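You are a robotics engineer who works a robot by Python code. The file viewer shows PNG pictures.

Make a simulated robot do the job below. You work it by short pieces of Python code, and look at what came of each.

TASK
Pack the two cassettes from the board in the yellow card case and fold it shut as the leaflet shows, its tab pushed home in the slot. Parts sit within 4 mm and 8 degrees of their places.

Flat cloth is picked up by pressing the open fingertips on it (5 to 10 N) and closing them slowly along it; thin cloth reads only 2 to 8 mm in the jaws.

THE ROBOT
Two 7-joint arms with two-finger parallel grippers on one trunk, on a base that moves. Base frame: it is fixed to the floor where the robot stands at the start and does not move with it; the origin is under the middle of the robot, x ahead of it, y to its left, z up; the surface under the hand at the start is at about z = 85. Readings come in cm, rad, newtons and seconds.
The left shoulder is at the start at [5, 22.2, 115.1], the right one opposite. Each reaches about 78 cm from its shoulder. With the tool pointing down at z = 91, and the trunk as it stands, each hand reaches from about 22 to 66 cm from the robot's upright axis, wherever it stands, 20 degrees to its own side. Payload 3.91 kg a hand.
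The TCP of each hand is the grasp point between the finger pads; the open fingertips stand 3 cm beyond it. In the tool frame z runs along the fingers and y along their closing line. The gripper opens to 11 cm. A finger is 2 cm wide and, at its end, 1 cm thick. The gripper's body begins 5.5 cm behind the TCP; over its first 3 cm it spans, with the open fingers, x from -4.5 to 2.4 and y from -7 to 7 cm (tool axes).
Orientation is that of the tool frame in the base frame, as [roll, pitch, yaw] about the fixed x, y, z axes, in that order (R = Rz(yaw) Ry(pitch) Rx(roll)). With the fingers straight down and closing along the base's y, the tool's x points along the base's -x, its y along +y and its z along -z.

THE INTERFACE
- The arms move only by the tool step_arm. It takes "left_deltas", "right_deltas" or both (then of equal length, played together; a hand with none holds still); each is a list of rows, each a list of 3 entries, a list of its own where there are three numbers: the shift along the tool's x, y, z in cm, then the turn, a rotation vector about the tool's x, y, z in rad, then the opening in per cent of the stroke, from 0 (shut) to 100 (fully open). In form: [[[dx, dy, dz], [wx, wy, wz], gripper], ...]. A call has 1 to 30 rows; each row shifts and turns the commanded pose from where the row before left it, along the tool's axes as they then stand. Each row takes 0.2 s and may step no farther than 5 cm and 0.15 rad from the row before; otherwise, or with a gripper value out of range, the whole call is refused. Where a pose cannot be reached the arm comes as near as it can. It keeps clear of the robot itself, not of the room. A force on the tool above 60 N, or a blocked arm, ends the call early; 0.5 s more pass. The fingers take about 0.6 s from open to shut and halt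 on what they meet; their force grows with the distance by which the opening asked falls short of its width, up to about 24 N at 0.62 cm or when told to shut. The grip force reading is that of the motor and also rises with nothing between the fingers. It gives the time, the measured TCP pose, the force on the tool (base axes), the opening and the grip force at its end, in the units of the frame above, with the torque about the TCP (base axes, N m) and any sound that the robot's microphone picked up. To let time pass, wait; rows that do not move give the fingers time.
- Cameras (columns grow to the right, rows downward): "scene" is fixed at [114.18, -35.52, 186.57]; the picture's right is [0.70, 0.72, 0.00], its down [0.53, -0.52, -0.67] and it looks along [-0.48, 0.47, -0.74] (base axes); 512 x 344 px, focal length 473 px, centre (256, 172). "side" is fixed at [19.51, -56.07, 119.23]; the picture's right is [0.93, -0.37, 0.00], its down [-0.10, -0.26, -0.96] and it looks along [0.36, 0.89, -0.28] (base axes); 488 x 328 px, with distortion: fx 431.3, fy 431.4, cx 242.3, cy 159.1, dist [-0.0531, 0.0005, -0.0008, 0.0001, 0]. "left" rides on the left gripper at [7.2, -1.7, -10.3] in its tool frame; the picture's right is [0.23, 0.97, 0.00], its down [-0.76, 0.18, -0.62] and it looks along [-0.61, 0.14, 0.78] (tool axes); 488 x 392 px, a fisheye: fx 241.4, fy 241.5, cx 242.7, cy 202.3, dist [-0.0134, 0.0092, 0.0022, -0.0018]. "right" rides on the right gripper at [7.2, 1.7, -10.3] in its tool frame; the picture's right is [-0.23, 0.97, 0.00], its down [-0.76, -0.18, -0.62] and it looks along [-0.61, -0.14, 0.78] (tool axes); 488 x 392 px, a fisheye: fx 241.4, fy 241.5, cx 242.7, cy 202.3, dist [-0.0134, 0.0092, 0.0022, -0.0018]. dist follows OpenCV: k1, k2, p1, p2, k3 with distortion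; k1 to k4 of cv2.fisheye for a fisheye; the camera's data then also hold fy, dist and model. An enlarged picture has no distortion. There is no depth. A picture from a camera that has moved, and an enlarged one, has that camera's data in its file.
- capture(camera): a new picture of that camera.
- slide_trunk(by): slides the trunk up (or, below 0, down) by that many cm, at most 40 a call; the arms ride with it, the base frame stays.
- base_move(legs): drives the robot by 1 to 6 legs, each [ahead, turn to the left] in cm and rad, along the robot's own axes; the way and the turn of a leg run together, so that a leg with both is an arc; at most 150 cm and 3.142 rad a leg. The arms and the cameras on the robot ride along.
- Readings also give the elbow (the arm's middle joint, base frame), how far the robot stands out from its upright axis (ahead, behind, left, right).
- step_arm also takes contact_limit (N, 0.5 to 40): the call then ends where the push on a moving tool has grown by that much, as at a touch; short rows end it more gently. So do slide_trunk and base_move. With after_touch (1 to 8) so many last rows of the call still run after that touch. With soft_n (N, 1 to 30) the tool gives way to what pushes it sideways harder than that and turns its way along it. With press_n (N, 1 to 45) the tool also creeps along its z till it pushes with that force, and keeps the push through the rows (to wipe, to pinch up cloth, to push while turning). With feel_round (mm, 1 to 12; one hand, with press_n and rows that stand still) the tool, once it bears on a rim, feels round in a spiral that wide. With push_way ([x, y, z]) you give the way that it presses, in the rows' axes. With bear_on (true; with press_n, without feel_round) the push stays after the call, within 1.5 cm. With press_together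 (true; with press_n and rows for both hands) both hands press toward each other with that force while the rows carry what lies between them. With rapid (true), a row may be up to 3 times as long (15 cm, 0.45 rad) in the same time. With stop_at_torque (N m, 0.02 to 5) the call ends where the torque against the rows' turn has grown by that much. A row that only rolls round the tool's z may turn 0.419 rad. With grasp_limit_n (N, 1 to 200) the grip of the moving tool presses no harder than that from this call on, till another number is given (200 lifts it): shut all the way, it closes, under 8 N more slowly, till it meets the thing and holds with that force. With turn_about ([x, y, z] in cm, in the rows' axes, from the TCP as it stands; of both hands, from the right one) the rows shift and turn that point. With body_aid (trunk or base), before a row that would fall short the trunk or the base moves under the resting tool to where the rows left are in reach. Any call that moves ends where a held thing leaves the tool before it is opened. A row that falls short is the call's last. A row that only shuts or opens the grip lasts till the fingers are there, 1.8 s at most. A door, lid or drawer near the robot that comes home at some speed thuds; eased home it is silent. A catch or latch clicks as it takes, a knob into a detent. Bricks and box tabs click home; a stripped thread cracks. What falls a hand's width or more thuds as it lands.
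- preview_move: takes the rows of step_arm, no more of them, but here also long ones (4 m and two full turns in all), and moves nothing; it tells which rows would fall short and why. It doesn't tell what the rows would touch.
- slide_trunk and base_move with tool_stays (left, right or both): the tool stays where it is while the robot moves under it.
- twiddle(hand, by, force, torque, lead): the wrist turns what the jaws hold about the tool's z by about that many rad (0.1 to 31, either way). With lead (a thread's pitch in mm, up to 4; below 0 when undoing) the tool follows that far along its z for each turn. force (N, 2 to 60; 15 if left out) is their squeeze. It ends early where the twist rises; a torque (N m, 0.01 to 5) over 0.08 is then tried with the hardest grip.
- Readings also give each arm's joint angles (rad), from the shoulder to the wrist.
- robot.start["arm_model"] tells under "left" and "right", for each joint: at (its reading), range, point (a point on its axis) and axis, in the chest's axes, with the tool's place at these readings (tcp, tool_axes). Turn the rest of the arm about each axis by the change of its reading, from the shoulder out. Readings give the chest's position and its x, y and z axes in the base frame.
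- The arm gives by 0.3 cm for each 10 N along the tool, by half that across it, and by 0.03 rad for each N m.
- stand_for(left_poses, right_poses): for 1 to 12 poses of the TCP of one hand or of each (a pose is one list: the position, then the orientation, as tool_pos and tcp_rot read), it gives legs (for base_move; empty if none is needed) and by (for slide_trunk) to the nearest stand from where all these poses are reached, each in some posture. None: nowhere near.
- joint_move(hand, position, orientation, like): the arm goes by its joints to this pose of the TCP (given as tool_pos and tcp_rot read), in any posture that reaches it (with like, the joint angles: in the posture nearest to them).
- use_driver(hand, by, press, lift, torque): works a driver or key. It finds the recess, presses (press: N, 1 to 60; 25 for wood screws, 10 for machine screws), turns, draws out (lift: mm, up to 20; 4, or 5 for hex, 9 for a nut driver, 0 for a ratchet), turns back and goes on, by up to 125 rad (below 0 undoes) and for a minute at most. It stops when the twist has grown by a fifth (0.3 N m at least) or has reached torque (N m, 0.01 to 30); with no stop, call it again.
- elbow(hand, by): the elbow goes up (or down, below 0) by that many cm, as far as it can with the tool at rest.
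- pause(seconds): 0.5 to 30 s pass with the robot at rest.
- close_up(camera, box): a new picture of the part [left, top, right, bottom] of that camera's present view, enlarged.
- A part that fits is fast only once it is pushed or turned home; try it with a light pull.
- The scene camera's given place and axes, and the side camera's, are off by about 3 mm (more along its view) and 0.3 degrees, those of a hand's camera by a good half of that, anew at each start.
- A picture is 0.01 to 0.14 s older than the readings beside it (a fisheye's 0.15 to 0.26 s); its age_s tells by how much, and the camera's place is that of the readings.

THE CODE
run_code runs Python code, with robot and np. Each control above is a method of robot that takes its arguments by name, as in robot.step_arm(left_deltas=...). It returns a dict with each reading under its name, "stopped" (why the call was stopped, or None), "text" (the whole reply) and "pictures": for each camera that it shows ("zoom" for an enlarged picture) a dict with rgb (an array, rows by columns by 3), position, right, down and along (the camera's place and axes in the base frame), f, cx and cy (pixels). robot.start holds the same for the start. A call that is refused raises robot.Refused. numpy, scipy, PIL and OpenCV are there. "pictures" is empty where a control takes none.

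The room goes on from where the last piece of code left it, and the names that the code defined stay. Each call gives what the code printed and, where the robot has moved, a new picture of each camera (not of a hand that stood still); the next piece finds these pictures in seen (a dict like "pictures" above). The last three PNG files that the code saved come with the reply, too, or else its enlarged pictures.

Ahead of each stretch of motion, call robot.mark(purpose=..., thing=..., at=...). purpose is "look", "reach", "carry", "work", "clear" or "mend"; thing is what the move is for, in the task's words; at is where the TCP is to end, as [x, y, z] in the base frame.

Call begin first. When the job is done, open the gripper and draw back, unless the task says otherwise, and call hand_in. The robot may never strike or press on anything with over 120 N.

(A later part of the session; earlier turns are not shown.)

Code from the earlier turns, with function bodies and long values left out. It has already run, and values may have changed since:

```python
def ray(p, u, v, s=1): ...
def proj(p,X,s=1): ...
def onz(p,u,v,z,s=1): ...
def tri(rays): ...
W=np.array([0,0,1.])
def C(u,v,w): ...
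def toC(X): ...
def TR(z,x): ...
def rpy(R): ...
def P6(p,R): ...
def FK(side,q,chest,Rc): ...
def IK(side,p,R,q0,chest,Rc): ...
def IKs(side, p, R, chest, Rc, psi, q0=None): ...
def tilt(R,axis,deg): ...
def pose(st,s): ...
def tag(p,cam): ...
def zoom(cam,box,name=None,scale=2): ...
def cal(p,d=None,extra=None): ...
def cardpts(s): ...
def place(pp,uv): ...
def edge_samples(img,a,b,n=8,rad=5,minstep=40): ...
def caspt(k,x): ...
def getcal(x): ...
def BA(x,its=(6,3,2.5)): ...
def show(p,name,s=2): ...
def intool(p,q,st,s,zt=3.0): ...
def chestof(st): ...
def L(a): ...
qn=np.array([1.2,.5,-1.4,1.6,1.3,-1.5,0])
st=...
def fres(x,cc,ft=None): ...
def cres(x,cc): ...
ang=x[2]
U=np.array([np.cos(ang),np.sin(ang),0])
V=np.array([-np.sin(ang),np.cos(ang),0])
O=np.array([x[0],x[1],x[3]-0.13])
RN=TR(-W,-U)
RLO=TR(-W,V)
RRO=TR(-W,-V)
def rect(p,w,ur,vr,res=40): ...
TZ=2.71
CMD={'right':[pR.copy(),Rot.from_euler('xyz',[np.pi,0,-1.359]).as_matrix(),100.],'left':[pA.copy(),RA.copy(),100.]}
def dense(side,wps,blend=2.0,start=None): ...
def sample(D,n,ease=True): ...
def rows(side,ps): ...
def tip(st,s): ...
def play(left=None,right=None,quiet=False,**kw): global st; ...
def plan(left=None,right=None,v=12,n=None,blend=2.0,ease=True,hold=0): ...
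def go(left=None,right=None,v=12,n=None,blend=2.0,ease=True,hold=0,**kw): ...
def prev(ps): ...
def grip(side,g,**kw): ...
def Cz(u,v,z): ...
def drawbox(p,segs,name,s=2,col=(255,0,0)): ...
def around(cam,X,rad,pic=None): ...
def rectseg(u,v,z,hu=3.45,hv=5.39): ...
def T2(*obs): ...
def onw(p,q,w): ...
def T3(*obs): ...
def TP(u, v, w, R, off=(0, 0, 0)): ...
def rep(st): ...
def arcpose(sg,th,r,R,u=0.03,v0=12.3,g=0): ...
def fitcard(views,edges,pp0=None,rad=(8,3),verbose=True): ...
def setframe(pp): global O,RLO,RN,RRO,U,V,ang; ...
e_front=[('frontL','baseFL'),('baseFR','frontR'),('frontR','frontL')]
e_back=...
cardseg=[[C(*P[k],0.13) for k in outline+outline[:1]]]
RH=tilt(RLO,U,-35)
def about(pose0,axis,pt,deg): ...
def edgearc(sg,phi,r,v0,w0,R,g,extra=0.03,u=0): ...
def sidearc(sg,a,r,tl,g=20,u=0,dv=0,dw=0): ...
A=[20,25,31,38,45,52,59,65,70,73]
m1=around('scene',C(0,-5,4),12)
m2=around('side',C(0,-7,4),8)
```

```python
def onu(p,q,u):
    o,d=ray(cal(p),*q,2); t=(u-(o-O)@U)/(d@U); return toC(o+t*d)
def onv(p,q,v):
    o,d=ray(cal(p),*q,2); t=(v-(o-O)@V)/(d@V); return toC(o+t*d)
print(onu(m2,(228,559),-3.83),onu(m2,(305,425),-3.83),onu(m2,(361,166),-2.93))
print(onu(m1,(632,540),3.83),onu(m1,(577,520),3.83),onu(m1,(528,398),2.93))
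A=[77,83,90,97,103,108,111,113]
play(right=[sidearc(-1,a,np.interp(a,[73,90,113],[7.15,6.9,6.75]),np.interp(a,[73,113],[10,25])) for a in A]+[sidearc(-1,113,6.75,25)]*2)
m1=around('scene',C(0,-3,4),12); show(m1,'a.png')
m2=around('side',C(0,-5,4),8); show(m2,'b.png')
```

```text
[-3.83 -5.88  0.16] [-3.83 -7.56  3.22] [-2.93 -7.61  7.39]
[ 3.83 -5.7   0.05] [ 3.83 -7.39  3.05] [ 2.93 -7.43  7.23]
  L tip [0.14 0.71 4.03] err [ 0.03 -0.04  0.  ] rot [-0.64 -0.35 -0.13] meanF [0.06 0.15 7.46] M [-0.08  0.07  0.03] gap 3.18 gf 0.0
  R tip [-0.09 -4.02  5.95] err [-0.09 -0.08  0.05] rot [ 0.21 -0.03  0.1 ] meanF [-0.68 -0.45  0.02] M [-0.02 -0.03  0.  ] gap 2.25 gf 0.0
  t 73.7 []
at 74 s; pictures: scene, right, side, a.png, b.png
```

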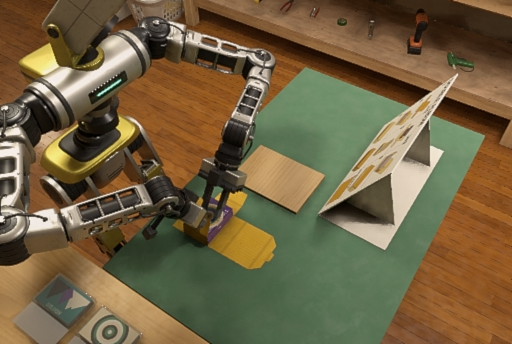

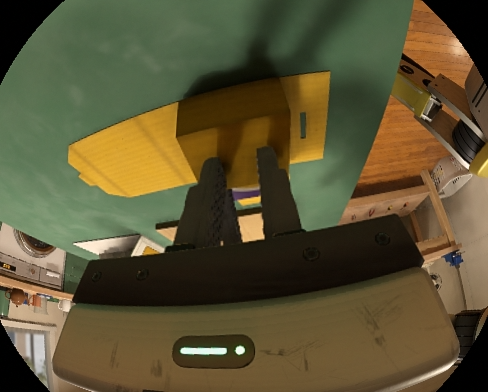

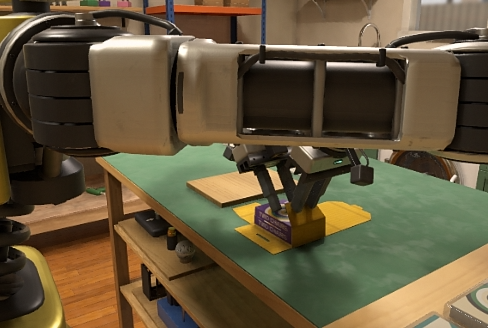

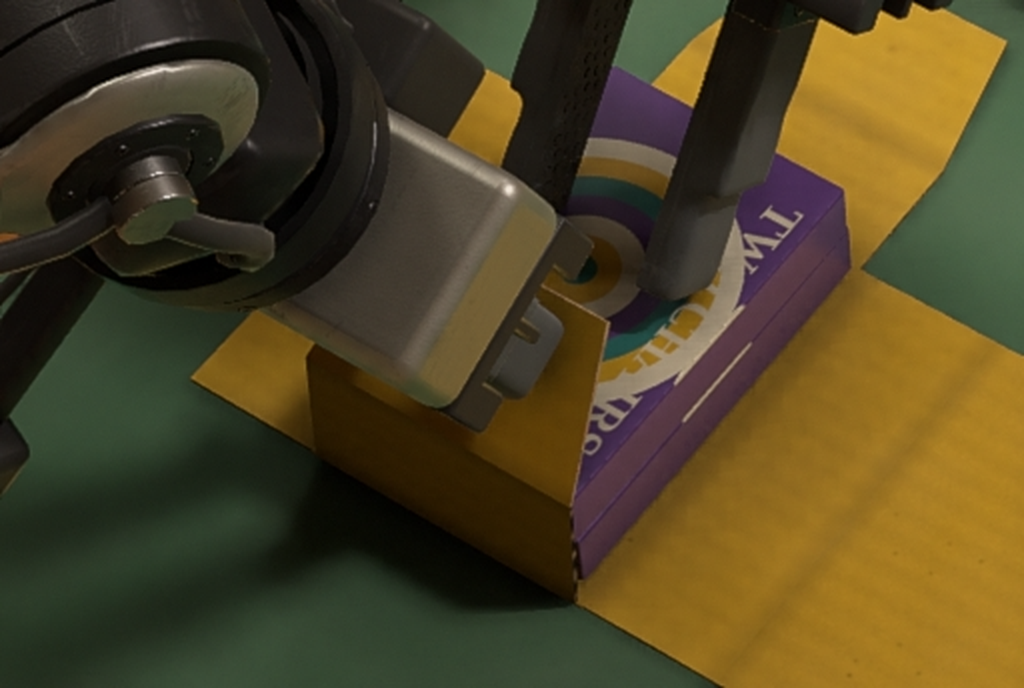

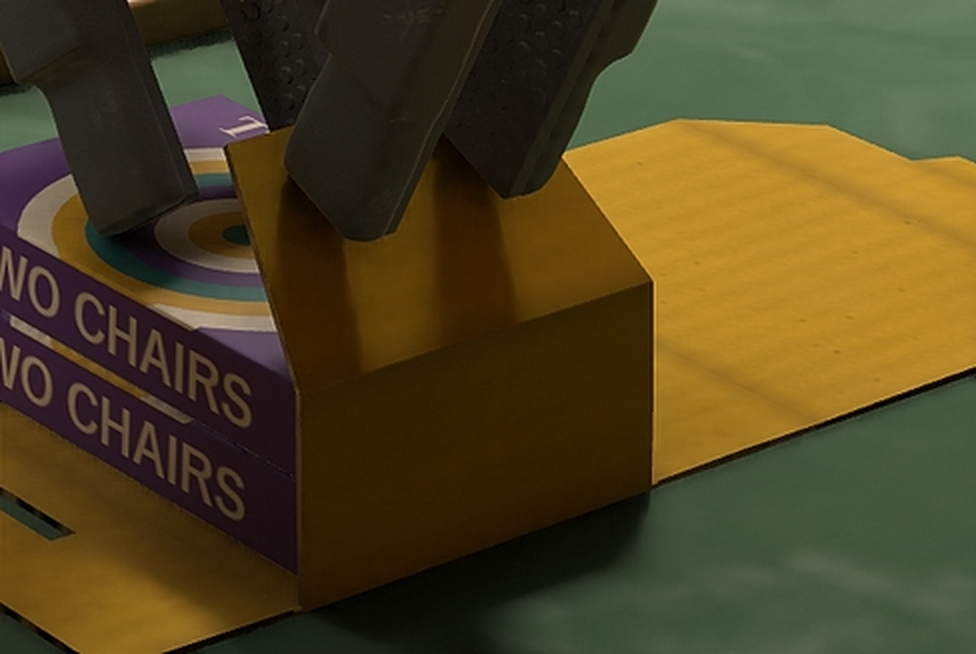

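```python
print(onu(m2,(301,610),-3.83),onu(m2,(300,391),-3.83),onu(m2,(226,147),-2.93))
CMD['left'][0]=pose(st,'left')[0]
RHR=tilt(RRO,U,28)
robot.mark(purpose="reach",thing="card case (to shift it 1 cm clear of the board)",at=L(TP(0,7,0,RLO)))
ps=plan(left=[(TP(0.1,1.8,5.0,RH,(1,0,0)),RH,40),(TP(0.05,7.6,4.6,RLO),tilt(RLO,U,-6),86),(TP(0.05,7.2,0.3,RLO),RLO,86)],
        right=[(TP(0,-5.6,8.4,RHR,(1,0,0)),RHR,24),(TP(0,-3.8,8.6,RHR,(1,0,0)),RHR,28)],v=7,hold=1,blend=1.5)
prev(ps); play(**ps,grasp_limit_n=200)
m1=around('scene',C(0,0,3),14); show(m1,'a.png')
m2=around('side',C(0,-2,4),10); show(m2,'b.png')
```

```text
[-3.83 -5.78  0.08] [-3.83 -5.58  3.76] [-2.93 -2.57  6.62]
preview: every row is in reach
  L tip [0.3  7.07 0.09] err [ 0.25 -0.11 -0.21] rot [-0.34 -0.03 -0.21] F [-0.92 -0.    3.5 ] M [ 0.06  0.24 -0.01] gap 9.48 gf 0.4
  R tip [ 0.   -2.92  9.07] err [ 0.01  0.   -0.  ] rot [-0.04  0.03  0.13] F [-0.09 -0.39 -0.5 ] M [-0.01  0.01 -0.01] gap 3.04 gf 0.1
  t 76.2 []
at 76 s; pictures: scene, right, left, side, a.png, b.png
```

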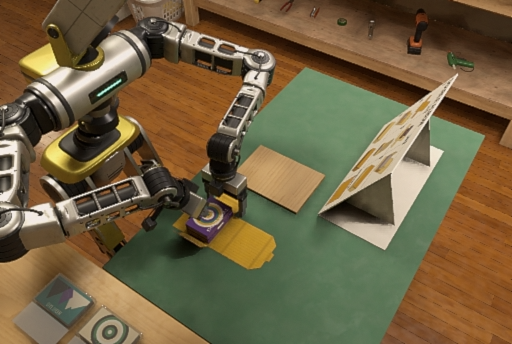

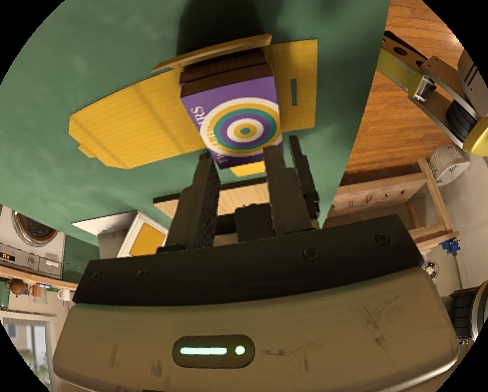

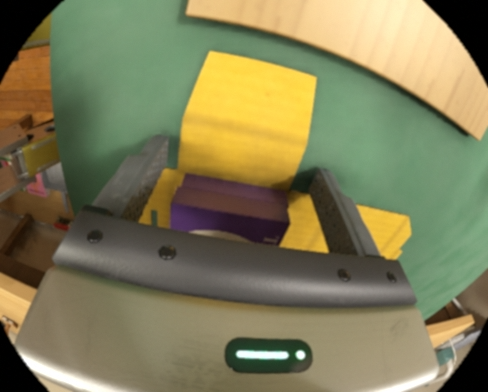

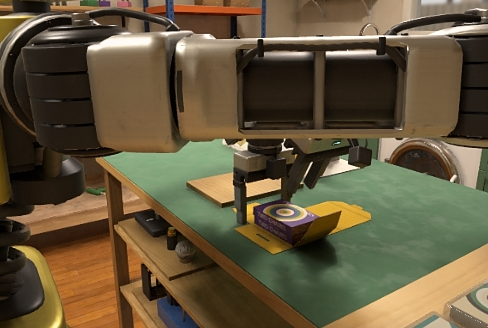

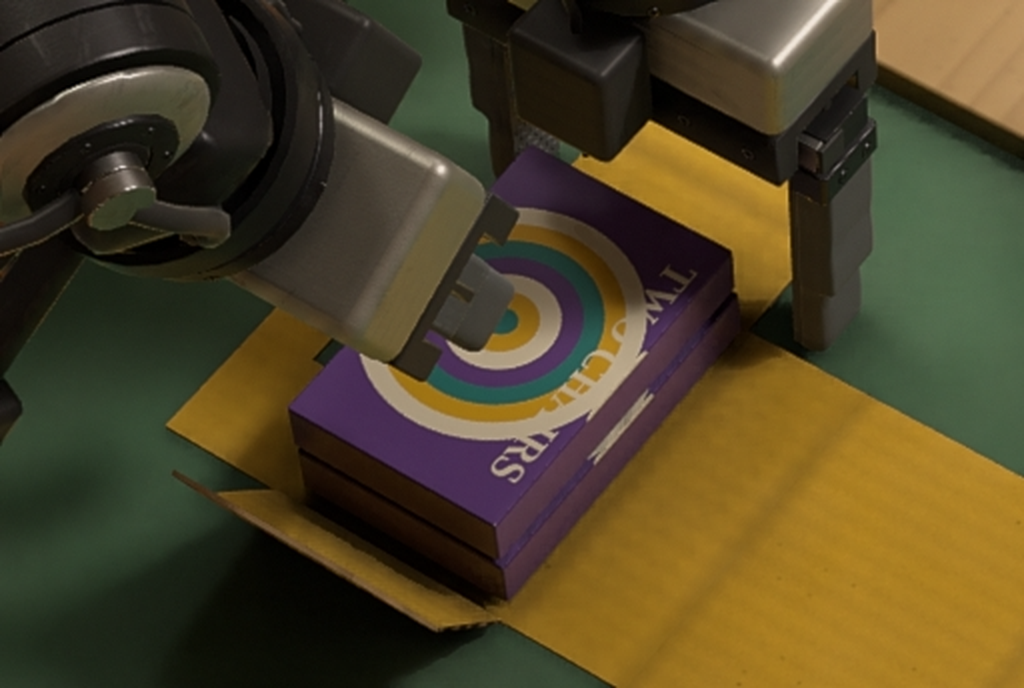

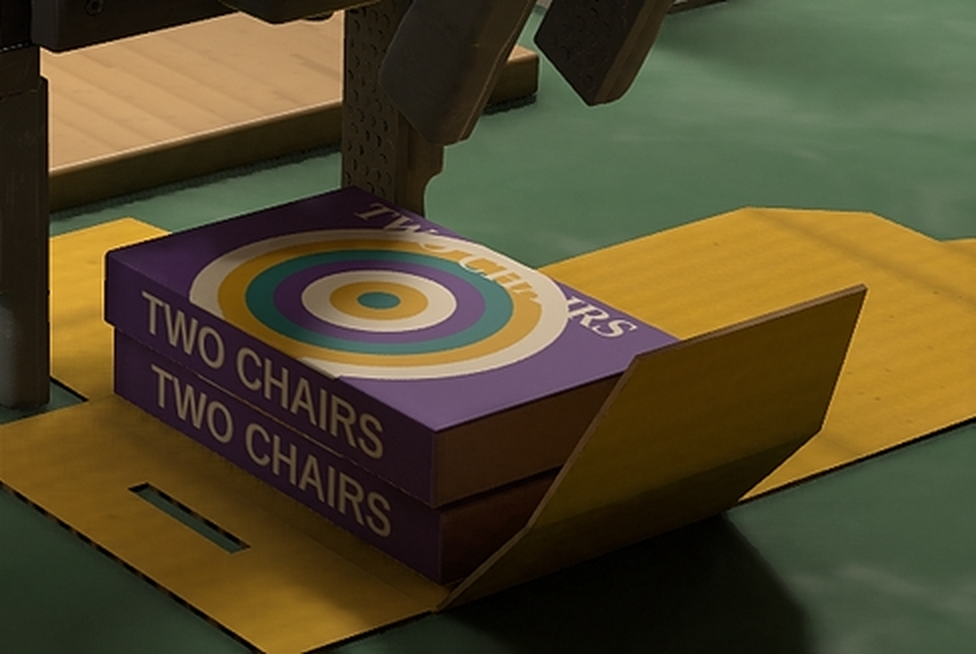

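```python
a,b,c=onu(m2,(438,609),-3.83),onu(m2,(528,526),-3.83),onu(m2,(637,357),-2.93)
print(a,b,c,np.degrees(np.arctan2((b-a)[2],-(b-a)[1])),np.degrees(np.arctan2((c-b)[2],-(c-b)[1])))
pp=fitcard([m1,m2,around('scene',C(10,0,0),14)],e_front+e_back)
print('B FR',T2((m1,(288,408)),(m2,(436,432))),'B BL',T2((m1,(733,254)),(m2,(355,185))),'B FL',T2((m1,(527,146)),(m2,(104,253))),'B BR',onw(m1,(494,526),3.33),'c',T2((m1,(504,321)),(m2,(377,300))))
print('A FR',T2((m1,(297,449)),(m2,(442,509))),'A BR',onw(m1,(502,567),1.73),'A BL',onw(m1,(739,299),1.73))
print(T2((m1,(172,473)),(m2,(637,357))),T2((m1,(215,495)),(m2,(528,526))),T2((m1,(440,631)),(m2,(820,428))))
```

```text
[-3.83 -5.81  0.13] [-3.83 -8.2   2.87] [-2.93 -9.87  6.64] 48.855231073143926 66.0825753051097
card shift [0.03 0.01] turn 0.18283315193175567 med res 0.2005574485109896 120
B FR (array([-3.39, -5.06,  3.43]), array([0., 0.])) B BL (array([3.51, 5.72, 3.43]), array([0.04, 0.04])) B FL (array([-3.49,  5.64,  3.45]), array([0.03, 0.03])) B BR [ 3.44 -5.01  3.33] c (array([-0.31,  0.39,  3.47]), array([0.01, 0.01]))
A FR (array([-3.24, -5.15,  1.79]), array([0.01, 0.01])) A BR [ 3.64 -5.12  1.73] A BL [3.77 5.52 1.73]
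(array([-2.86, -9.83,  6.59]), array([0.02, 0.02])) (array([-3.61, -7.96,  2.71]), array([0., 0.])) (array([ 3.95, -8.05,  2.73]), array([0.01, 0.01]))
at 76 s; pictures: 221_zoom.png
```

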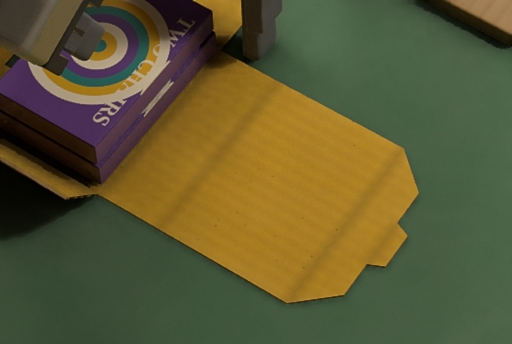

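```python
setframe(pp)
CMD['left'][0]=pose(st,'left')[0]-0.15*W
robot.mark(purpose="work",thing="card case (slide it clear of the board and into reach)",at=L(TP(-4.3,6.0,0,RLO)))
go(left=[(TP(0.0,7.2,0.0,RLO),RLO,74)],n=2,hold=2)
grip('left',0,grasp_limit_n=5)
if 7.4<st['left_finger_gap']<7.9:
    go(left=[(TP(-4.3,6.0,0.0,RLO),RLO,0)],n=9,press_n=2.5)
m1=around('scene',C(0,0,1),18); show(m1,'a.png')
m2=around('side',C(-2,0,2),14); show(m2,'b.png')
```

```text
L tip [-0.17  7.15  0.08] err [-0.17 -0.03  0.08] rot [-0.34 -0.03 -0.39] meanF [ 1.43 -1.08  2.51] M [ 0.01 -0.02 -0.03] gap 8.13 gf 0.1
  R tip [-0.06 -2.95  9.06] err [-0.01 -0.03 -0.01] rot [-0.1   0.08  0.15] meanF [ 0.06 -0.12  0.03] M [ 0.02 -0.01 -0.03] gap 3.04 gf 0.0
  t 77.1 []
  L tip [-0.14  7.27  0.09] err [-0.14  0.09  0.09] rot [-0.34 -0.03 -0.39] meanF [ 0.55 -0.81  3.11] M [0.03 0.04 0.03] gap 7.59 gf 6.3
  R tip [-0.06 -2.95  9.06] err [-0.01 -0.02 -0.01] rot [-0.1   0.08  0.15] meanF [-0.28  0.11  0.01] M [-0.01  0.01 -0.03] gap 3.04 gf 0.0
  t 77.9 []
  L tip [-4.5   6.12  0.07] err [-0.2   0.13  0.07] rot [-0.23 -0.03 -0.39] F [0.81 1.77 3.8 ] M [0.11 0.01 0.02] gap 7.6 gf 6.1
  R tip [-0.06 -2.95  9.07] err [-0.01 -0.02 -0.  ] rot [-0.1   0.08  0.15] F [0.08 0.8  0.6 ] M [ 0.01  0.02 -0.03] gap 3.04 gf 0.1
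  t 80.2 []
at 80 s; pictures: scene, left, side, a.png, b.png
```

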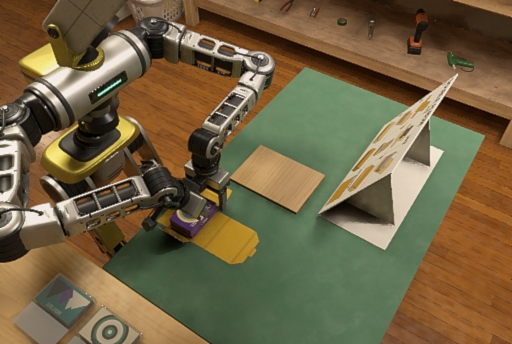

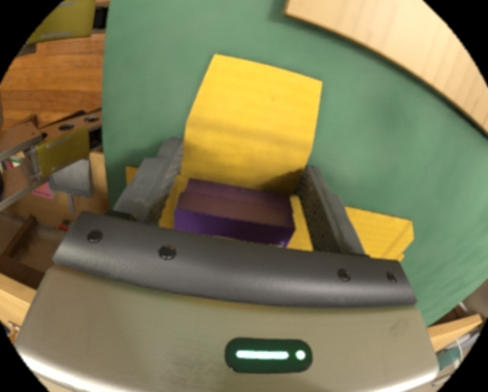

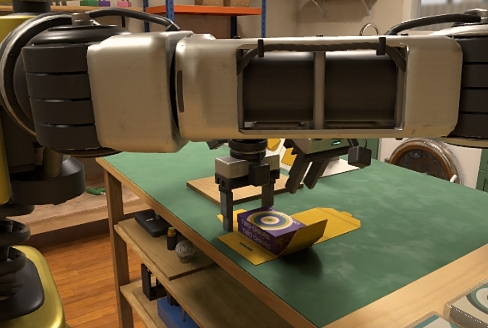

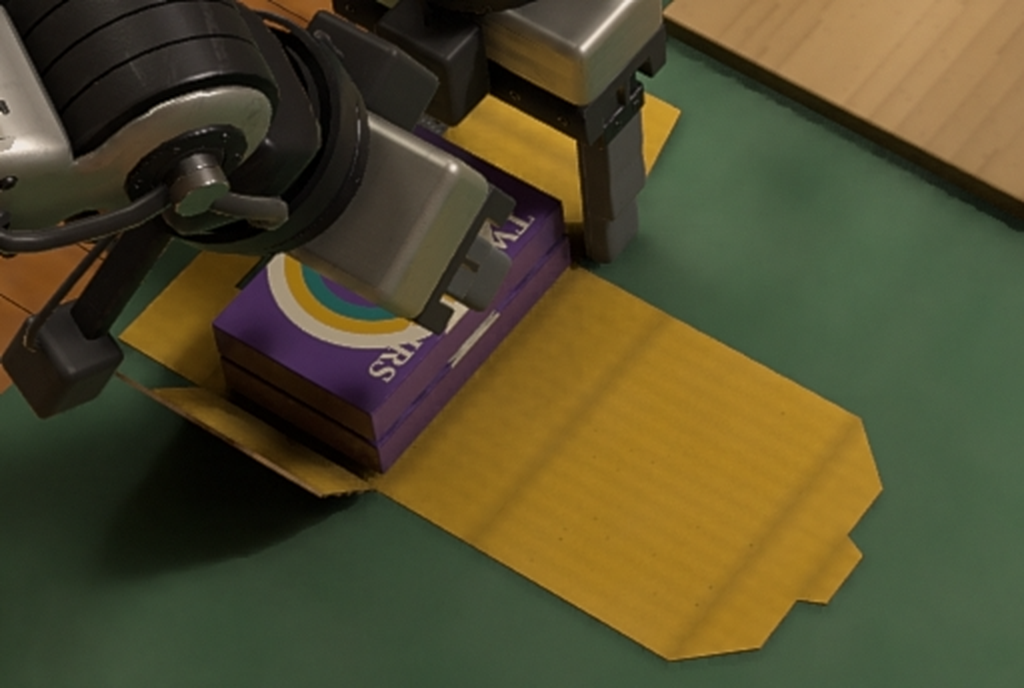

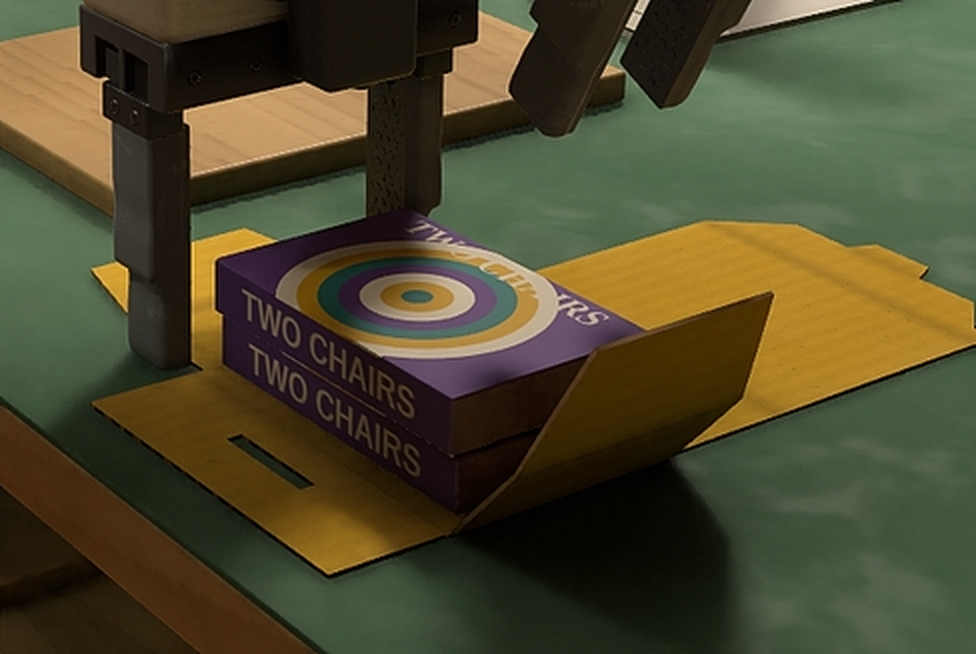

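```python
pp=fitcard([m1,m2],e_front+e_back,pp0=[*C(-4.45,-1.15,0)[:2],ang],rad=(10,5,3)); setframe(pp)
a,b,c=onu(m2,(456,532),-3.83),onu(m2,(518,473),-3.83),onu(m2,(595,348),-2.93)
print(a,b,c,np.degrees(np.arctan2((b-a)[2],-(b-a)[1])),np.degrees(np.arctan2((c-b)[2],-(c-b)[1])))
print('B FR',T2((m1,(212,323)),(m2,(452,402))),'B BL',T2((m1,(563,203)),(m2,(405,207))))
print('table edge',onw(m2,(0,403),0),onw(m2,(310,653),0))
from scipy.spatial import cKDTree
def boxpts(lo,hi,d=0.5):
    g=[np.linspace(a,b,max(2,int(np.ceil((b-a)/d))+1)) for a,b in zip(lo,hi)]
    X=np.stack(np.meshgrid(*g,indexing='ij'),-1); m=np.zeros(X.shape[:3],bool); m[[0,-1]]=1; m[:,[0,-1]]=1; m[:,:,[0,-1]]=1
    return X[m]
def handboxes(side,g):
    h=g*0.055; cy=-1.9 if side=='left' else 1.9
    B=[((-2.4,-5.8,-10.5),(2.4,5.8,-5.5)),((-4.6,-1.9,-10.5),(-2.4,1.9,-5.6)),((6.2,cy-1.6,-13.2),(9.8,cy+1.6,-9.4))]
    for s in(1,-1):
        for (a,b,z0,z1,xx) in((h,h+1,0.3,TZ,1),(h,h+1.45,-7,0.3,1.05)):
            B.append(((-xx,min(s*a,s*b),z0),(xx,max(s*a,s*b),z1)))
    return B
_t,_z=np.meshgrid(np.linspace(0,2*np.pi,36),np.arange(-23,-10.4,0.7)); CYL=np.stack([3.9*np.cos(_t),3.9*np.sin(_t),_z],-1).reshape(-1,3)
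def handpts(side,ps,d=0.5):
    X=np.concatenate([boxpts(a,b,d) for a,b in handboxes(side,ps[2])]+[CYL]); return ps[0]+X@ps[1].T
def hh(l,r): return cKDTree(handpts('left',l)).query(handpts('right',r))[0].min()
def check(ps):
    n=len(next(iter(ps.values())))
    l=ps.get('left',[CMD['left']]*n); r=ps.get('right',[CMD['right']]*n)
    print('hand gap',np.array([hh(a,b) for a,b in zip(l,r)]).round(1))
    for k,v in ps.items(): print(k,'lowest',np.array([handpts(k,p)[:,2].min()-O[2] for p in v]).round(1))
RHR=tilt(RRO,U,48)
hR=[TP(0.3,-1.2,3.42,RHR,(1,0,0)),RHR,30]
for p in ([TP(-8.8,2.7,0,RN),RN,0],[TP(-5,2.9,2.6,RN),RN,0],[TP(-5,3.2,2.6,tilt(RN,U,-10)),tilt(RN,U,-10),0],[TP(0,8.7,6.8,RN),RN,0]): print(hh(p,hR))
chest,Rc=chestof(st)
RF=tilt(RN,V,-28)
for nm,s,p,R in(('hold','right',hR[0],RHR),('front','left',TP(-8.8,2.7,0,RN),RN),('flaps','left',TP(-2,0,4.3,RF),RF),('tab','right',TP(20.3,0,0,RN),RN)):
    print(nm,IKs(s,p,R,chest,Rc,np.radians(85),qn))
```

```text
card shift [-4.36 -1.14] turn -0.12217375236803274 med res 0.13507593191393624 135
[-3.83 -5.92  0.22] [-3.83 -8.24  2.89] [-2.93 -9.83  6.61] 49.08104229646935 66.8221079084948
B FR (array([-3.38, -5.05,  3.39]), array([0.03, 0.03])) B BL (array([3.5 , 5.74, 3.43]), array([0.05, 0.05]))
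table edge [-9.65  7.35  0.  ] [-10.    -8.15   0.  ]
2.1384964763289136
1.248504952035584
2.6217281581585956
6.792255545380494
hold (array([ 1.17,  0.92, -1.46,  2.  ,  1.81, -0.8 , -0.77]), np.float64(1.8060386053665644e-10), np.float64(0.5117485545831211), array([ 43.04, -38.57, 107.09]))
front (array([ 1.37,  0.23, -1.67,  2.05,  1.33, -1.53,  1.87]), np.float64(4.697170120266058e-14), np.float64(0.4681892178966769), array([ 40.67,  33.9 , 108.58]))
flaps (array([ 1.4 ,  0.1 , -1.66,  2.06,  0.93, -1.76,  1.96]), np.float64(3.51366734947772e-14), np.float64(0.24789980681668466), array([ 41.91,  30.25, 109.47]))
tab (array([ 1.41, -0.02, -1.53,  0.67,  1.44, -1.47,  0.66]), np.float64(6.137762083076622e-14), np.float64(0.37837774380083605), array([ 49.53, -11.94, 110.06]))
at 80 s; pictures: none, as the robot has not moved
```

```python
CMD['left'][0]=pose(st,'left')[0]-0.15*W+0.08*U-0.08*V
robot.mark(purpose="clear",thing="left side wall of the card case",at=L(CMD['left'][0]))
grip('left',76,quiet=True,grasp_limit_n=200)
robot.mark(purpose="reach",thing="front wall of the card case",at=L(TP(-8.9,2.9,0,RN)))
ps=plan(left=[(TP(-0.2,8.2,2.5,RLO),RLO,72),(TP(-6.5,7.2,2.6,RLO),tilt(RLO,W,45),20),(TP(-9.0,2.9,2.0,RN),RN,2),(TP(-9.0,2.9,0.4,RN),RN,2)],
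        right=[(TP(2.5,-2.0,8.2,RHR,(1,0,0)),tilt(RRO,U,35),30),(TP(0.05,-0.9,5.5,RHR,(1,0,0)),RHR,30),(TP(0.05,-0.9,3.8,RHR,(1,0,0)),RHR,30)],v=9,hold=1,blend=1.5)
check(ps); prev(ps); play(**ps)
m1=around('left',C(-7.7,2.9,0),5); show(m1,'a.png')
m2=around('side',C(-3,0,2),10); show(m2,'b.png')
```

```text
hand gap [3.7 4.1 4.6 4.8 4.8 4.9 4.9 5.  5.1 4.8 4.3 3.9 3.6 3.  2.4 2.1 2.  2.  2. ]
left lowest [0.5 1.4 2.4 2.5 2.5 2.5 2.6 2.6 2.6 2.5 2.4 2.3 2.2 2.2 2.1 1.8 1.  0.4 0.4]
right lowest [8.6 8.5 8.4 8.3 8.1 7.9 7.6 7.3 7.  6.6 6.3 6.  5.6 5.2 4.7 4.3 4.  3.8 3.8]
preview: every row is in reach
  L tip [-9.06  3.    0.49] err [-0.08  0.11  0.09] rot [-0.09 -0.23 -0.36] F [ 0.44 -0.3   0.2 ] M [0.   0.02 0.03] gap 0.37 gf 0.0
  R tip [-0.12  0.    4.5 ] err [-0.16  0.23 -0.04] rot [-0.04 -0.1   0.22] F [ 0.13 -0.34 -0.2 ] M [-0.   -0.05  0.01] gap 3.32 gf 0.2
  t 85.6 []
at 86 s; pictures: scene, right, left, side, a.png, b.png
```

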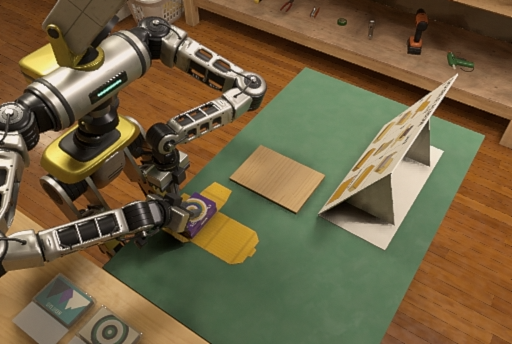

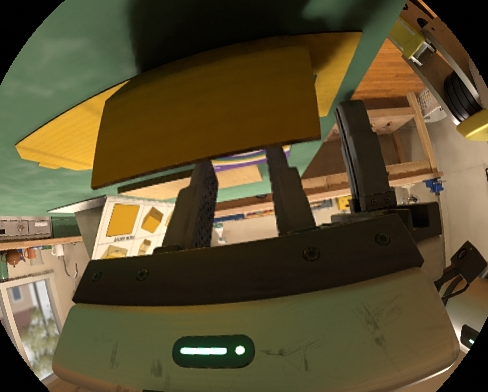

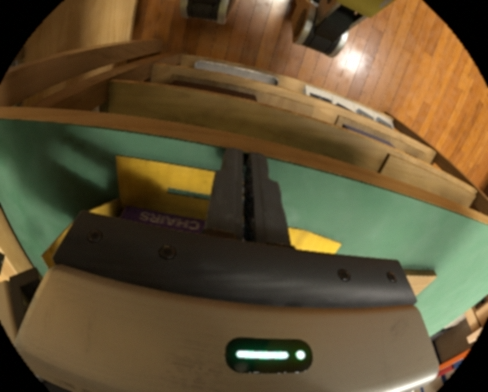

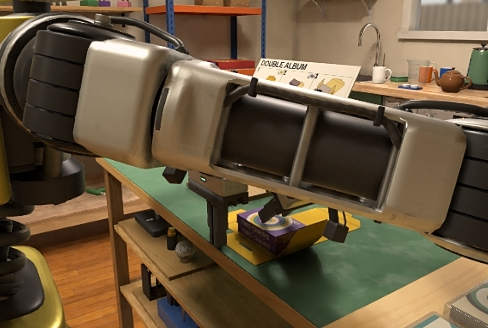

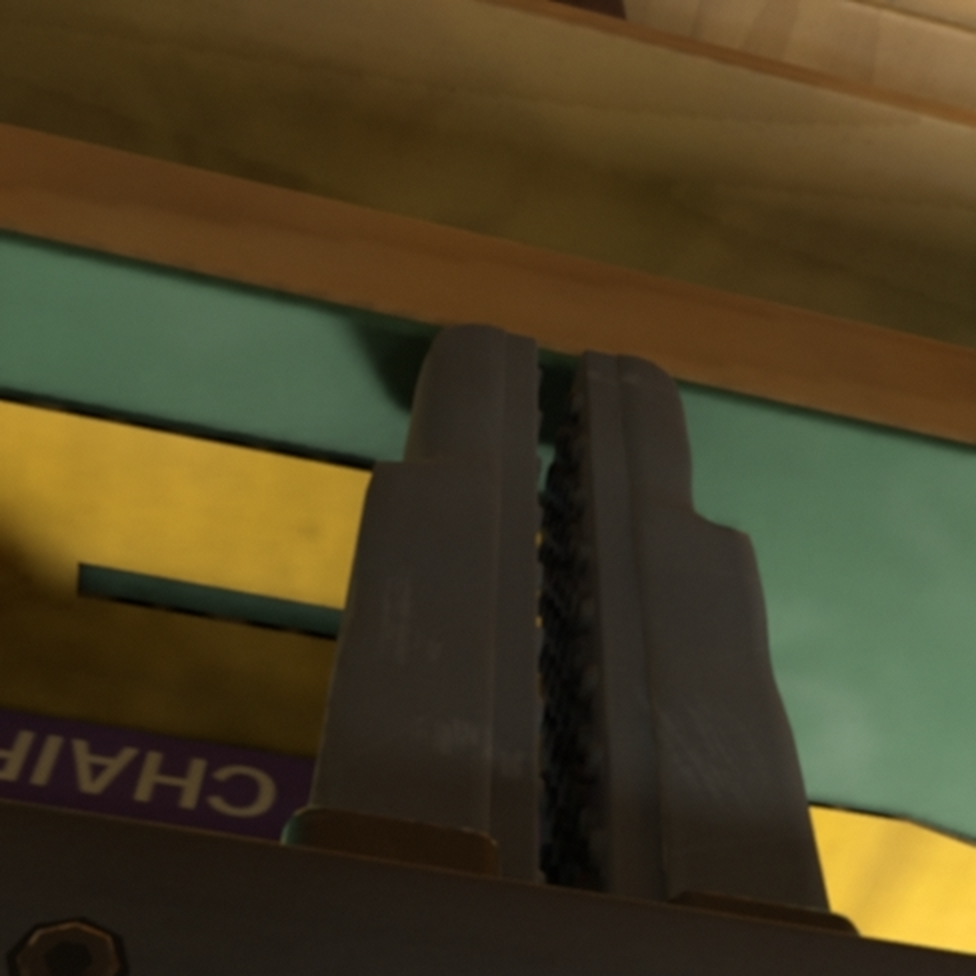

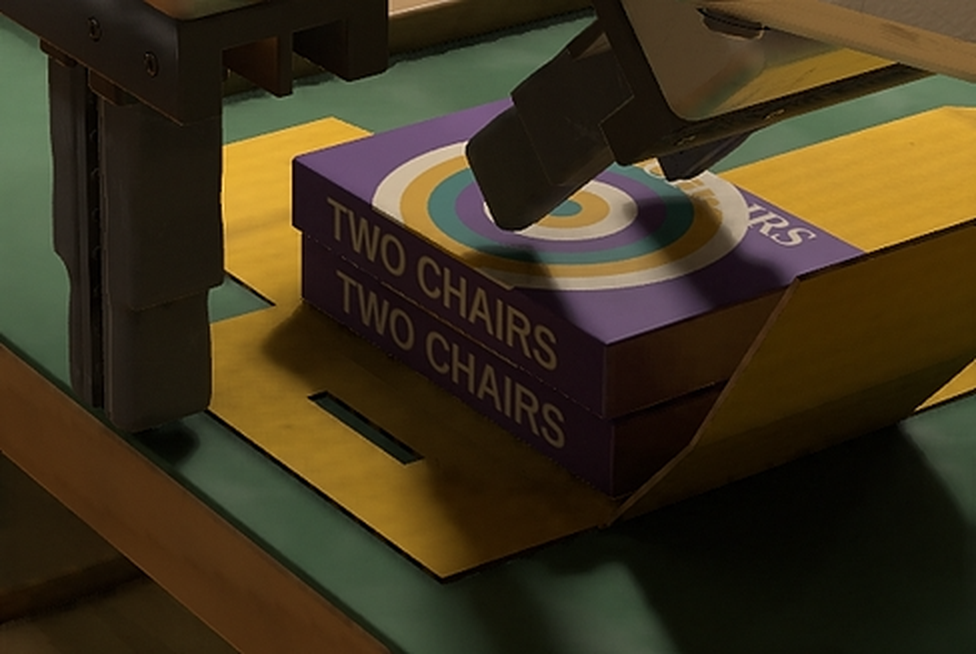

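```python
go(left=[(TP(-8.8,2.9,-0.04,RN),tilt(RN,W,0.3),2)],right=[(TP(0.05,-0.9,3.33,RHR,(1,0,0)),RHR,30)],n=3,hold=2)
robot.mark(purpose="mend",thing="second cassette",at=L(TP(0.27,-1.22,3.33,RHR,(1,0,0))))
go(right=[(TP(0.27,-1.22,3.33,RHR,(1,0,0)),RHR,30)],n=2,hold=2)
m2=around('side',C(-1,0,2),8); drawbox(m2,[rectseg(.23,0,O[2]+3.42)],'b.png')
m1=around('scene',C(0,0,2),10); drawbox(m1,[rectseg(.23,0,O[2]+3.42)],'a.png')
```

```text
L tip [-8.94  2.89  0.02] err [-0.16 -0.01  0.06] rot [ 0.09 -0.34 -0.15] meanF [ 0.09 -0.    0.07] M [-0.   -0.02  0.01] gap 0.37 gf 0.0
  R tip [-0.08 -0.13  4.13] err [-0.13  0.1   0.07] rot [-0.1  -0.21  0.1 ] meanF [ 0.16 -0.19  2.97] M [0.04 0.   0.02] gap 3.32 gf 0.0
  t 86.7 []
  L tip [-8.93  2.87  0.02] err [-0.15 -0.02  0.06] rot [-0.09 -0.34 -0.09] meanF [ 0.09 -0.13  0.3 ] M [ 0.    0.   -0.01] gap 0.37 gf 0.0
  R tip [ 0.22 -0.48  4.17] err [-0.05  0.07  0.1 ] rot [ 0.01 -0.14  0.13] meanF [-0.35 -0.16  4.47] M [0.05 0.04 0.  ] gap 3.32 gf 0.1
  t 87.6 []
at 88 s; pictures: scene, right, left, side, b.png, a.png
```

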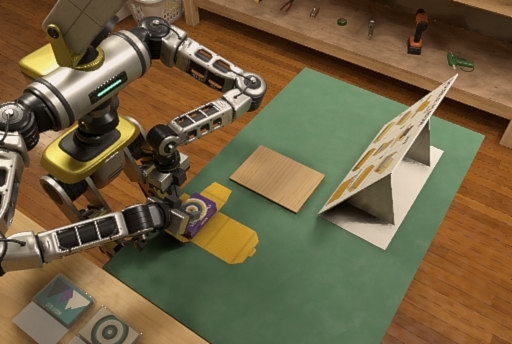

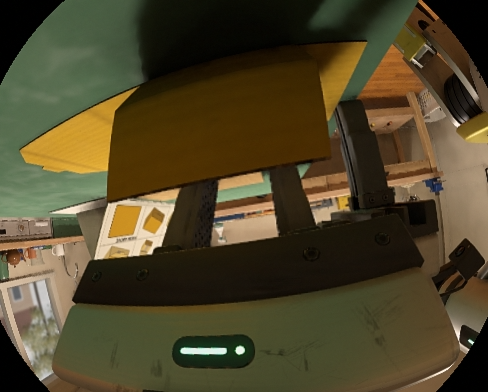

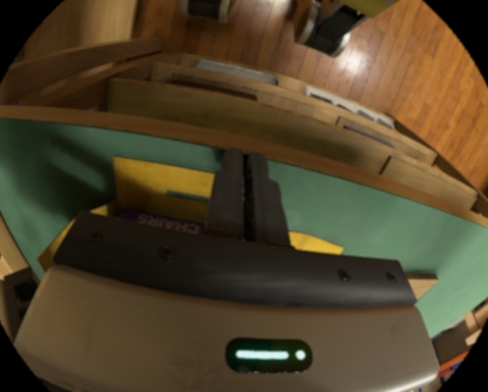

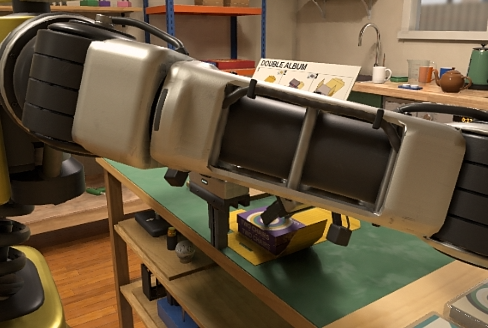

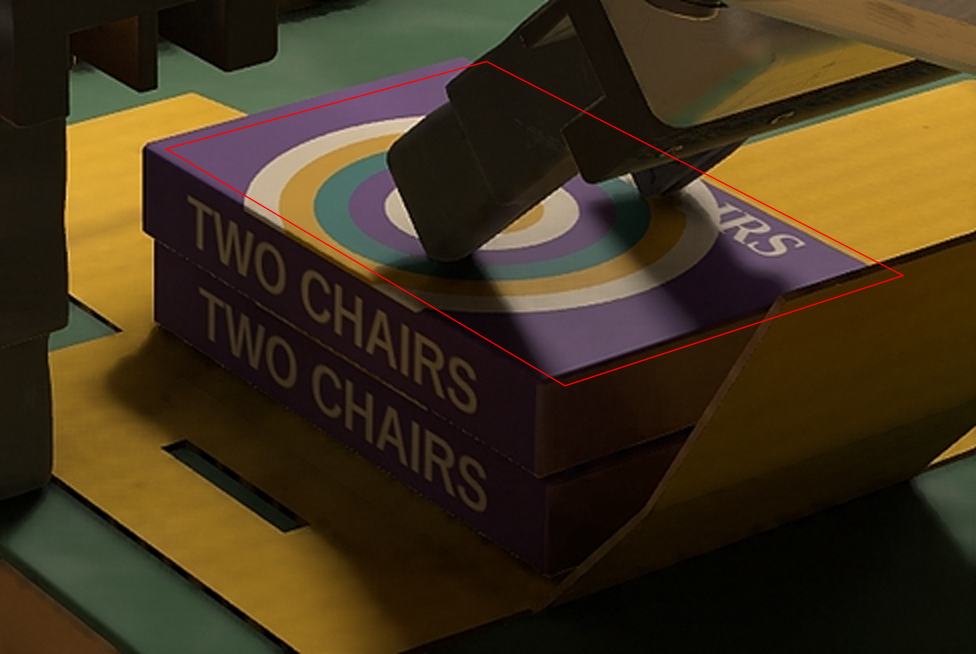

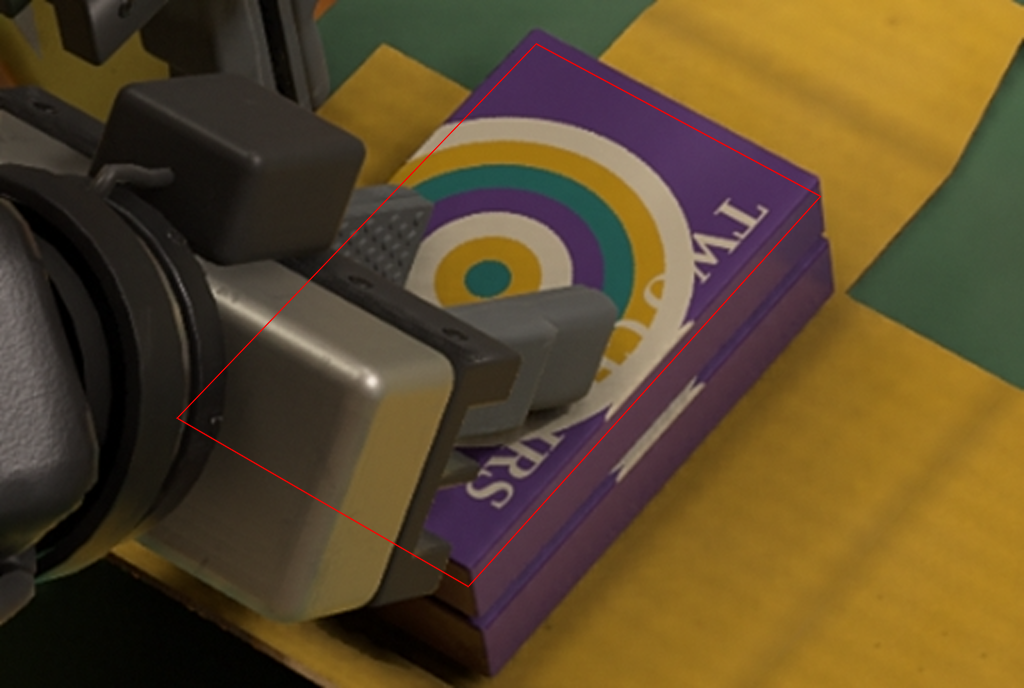

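```python
pp=fitcard([m1,m2,around('scene',C(10,0,0),14)],e_front+e_back)
robot.mark(purpose="work",thing="cassette stack (hold down)",at=L(CMD['right'][0]))
play(right=[list(CMD['right'])]*3,press_n=10,push_way=L(RHR.T@-W),bear_on=True)
RN1=tilt(RN,W,0.3)
robot.mark(purpose="work",thing="front wall of the card case",at=L(TP(-5,3.2,2.8,RN)))
go(left=[(TP(-8.5,2.9,-0.05,RN),RN1,2)],n=2,hold=3)
m2=around('side',C(-7,2,1),5); show(m2,'b.png')
```

```text
card shift [-0.08 -0.03] turn 0.0612671971575306 med res 0.17298263818916565 76
  L tip [-8.95  2.88  0.03] err [-0.17 -0.02  0.07] rot [-0.09 -0.34 -0.09] meanF [ 0.32  0.5  -0.24] M [ 0.02  0.04 -0.01] gap 0.37 gf 0.2
  R tip [ 0.27 -0.46  4.15] err [-0.01  0.08  0.07] rot [ 0.36 -0.37  0.04] meanF [-0.23 -0.29  7.74] M [ 0.15  0.06 -0.03] gap 3.31 gf 0.1
  t 88.4 []
  L tip [-8.82  3.05 -0.04] err [-0.32  0.15  0.01] rot [-0.09 -0.06 -0.21] meanF [-3.75 -0.21  0.2 ] M [-0.01  0.09 -0.01] gap 0.36 gf 0.1
  R tip [ 0.26 -0.49  4.15] err [-0.01 -0.03  0.  ] rot [ 0.36 -0.33 -0.03] meanF [-0.25  0.26  9.62] M [0.12 0.13 0.01] gap 3.31 gf 0.1
  t 89.5 []
at 90 s; pictures: scene, side, b.png
```

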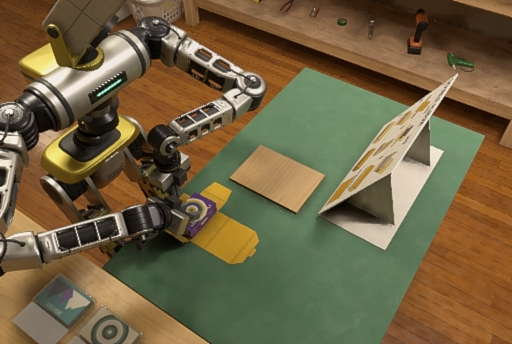

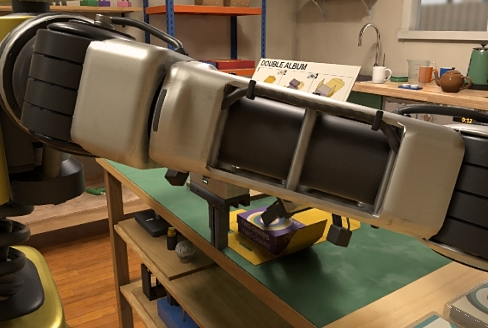

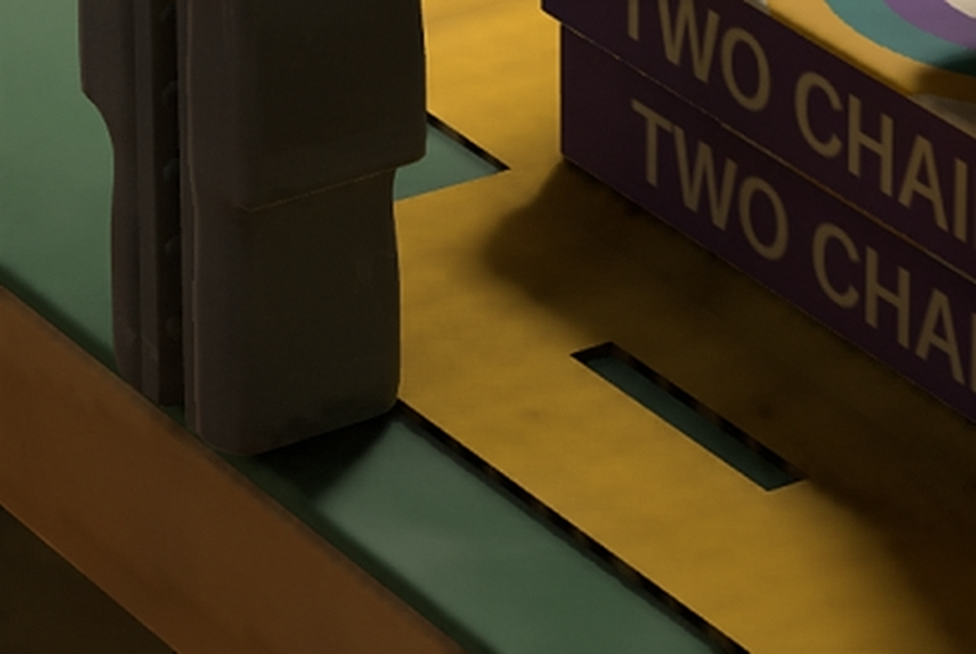

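```python
ps=[]
for f in (3,9,16,24,32,40):
    t=np.radians(f); ps.append([TP(-8.47+3.8*(1-np.cos(t)),2.9,-0.05+3.75*np.sin(t),RN1),RN1,2])
for u_,w_,tl in ((-7.1,2.6,2),(-6.4,2.7,4.5),(-5.7,2.75,7),(-5.1,2.75,9),(-4.75,2.75,10),(-4.65,2.75,10)):
    R_=tilt(RN1,U,-tl); ps.append([TP(u_,2.9,w_,R_),R_,2])
ps+= [ps[-1]]*10
check(dict(left=ps[:12])); play(left=ps)
m2=around('side',C(-4,0,2),8); show(m2,'b.png')
m1=around('scene',C(0,2,2),10); show(m1,'a.png')
```

```text
hand gap [2.1 2.1 2.1 2.1 2.1 2.1 2.4 2.7 2.5 2.3 2.1 2.1]
left lowest [0.1 0.5 1.  1.5 1.9 2.4 2.6 2.6 2.6 2.6 2.6 2.6]
  L tip [-4.77  3.01  2.77] err [-0.13  0.13  0.01] rot [-0.46 -0.28 -0.09] meanF [-0.04  0.08 -0.04] M [-0.04 -0.    0.05] gap 0.37 gf 0.0
  R tip [ 0.27 -0.49  4.15] err [ 0.   -0.03  0.  ] rot [ 0.36 -0.33 -0.03] meanF [0.   0.01 9.65] M [ 0.16  0.08 -0.02] gap 3.31 gf 0.1
  t 94.0 []
at 94 s; pictures: scene, left, side, b.png, a.png
```

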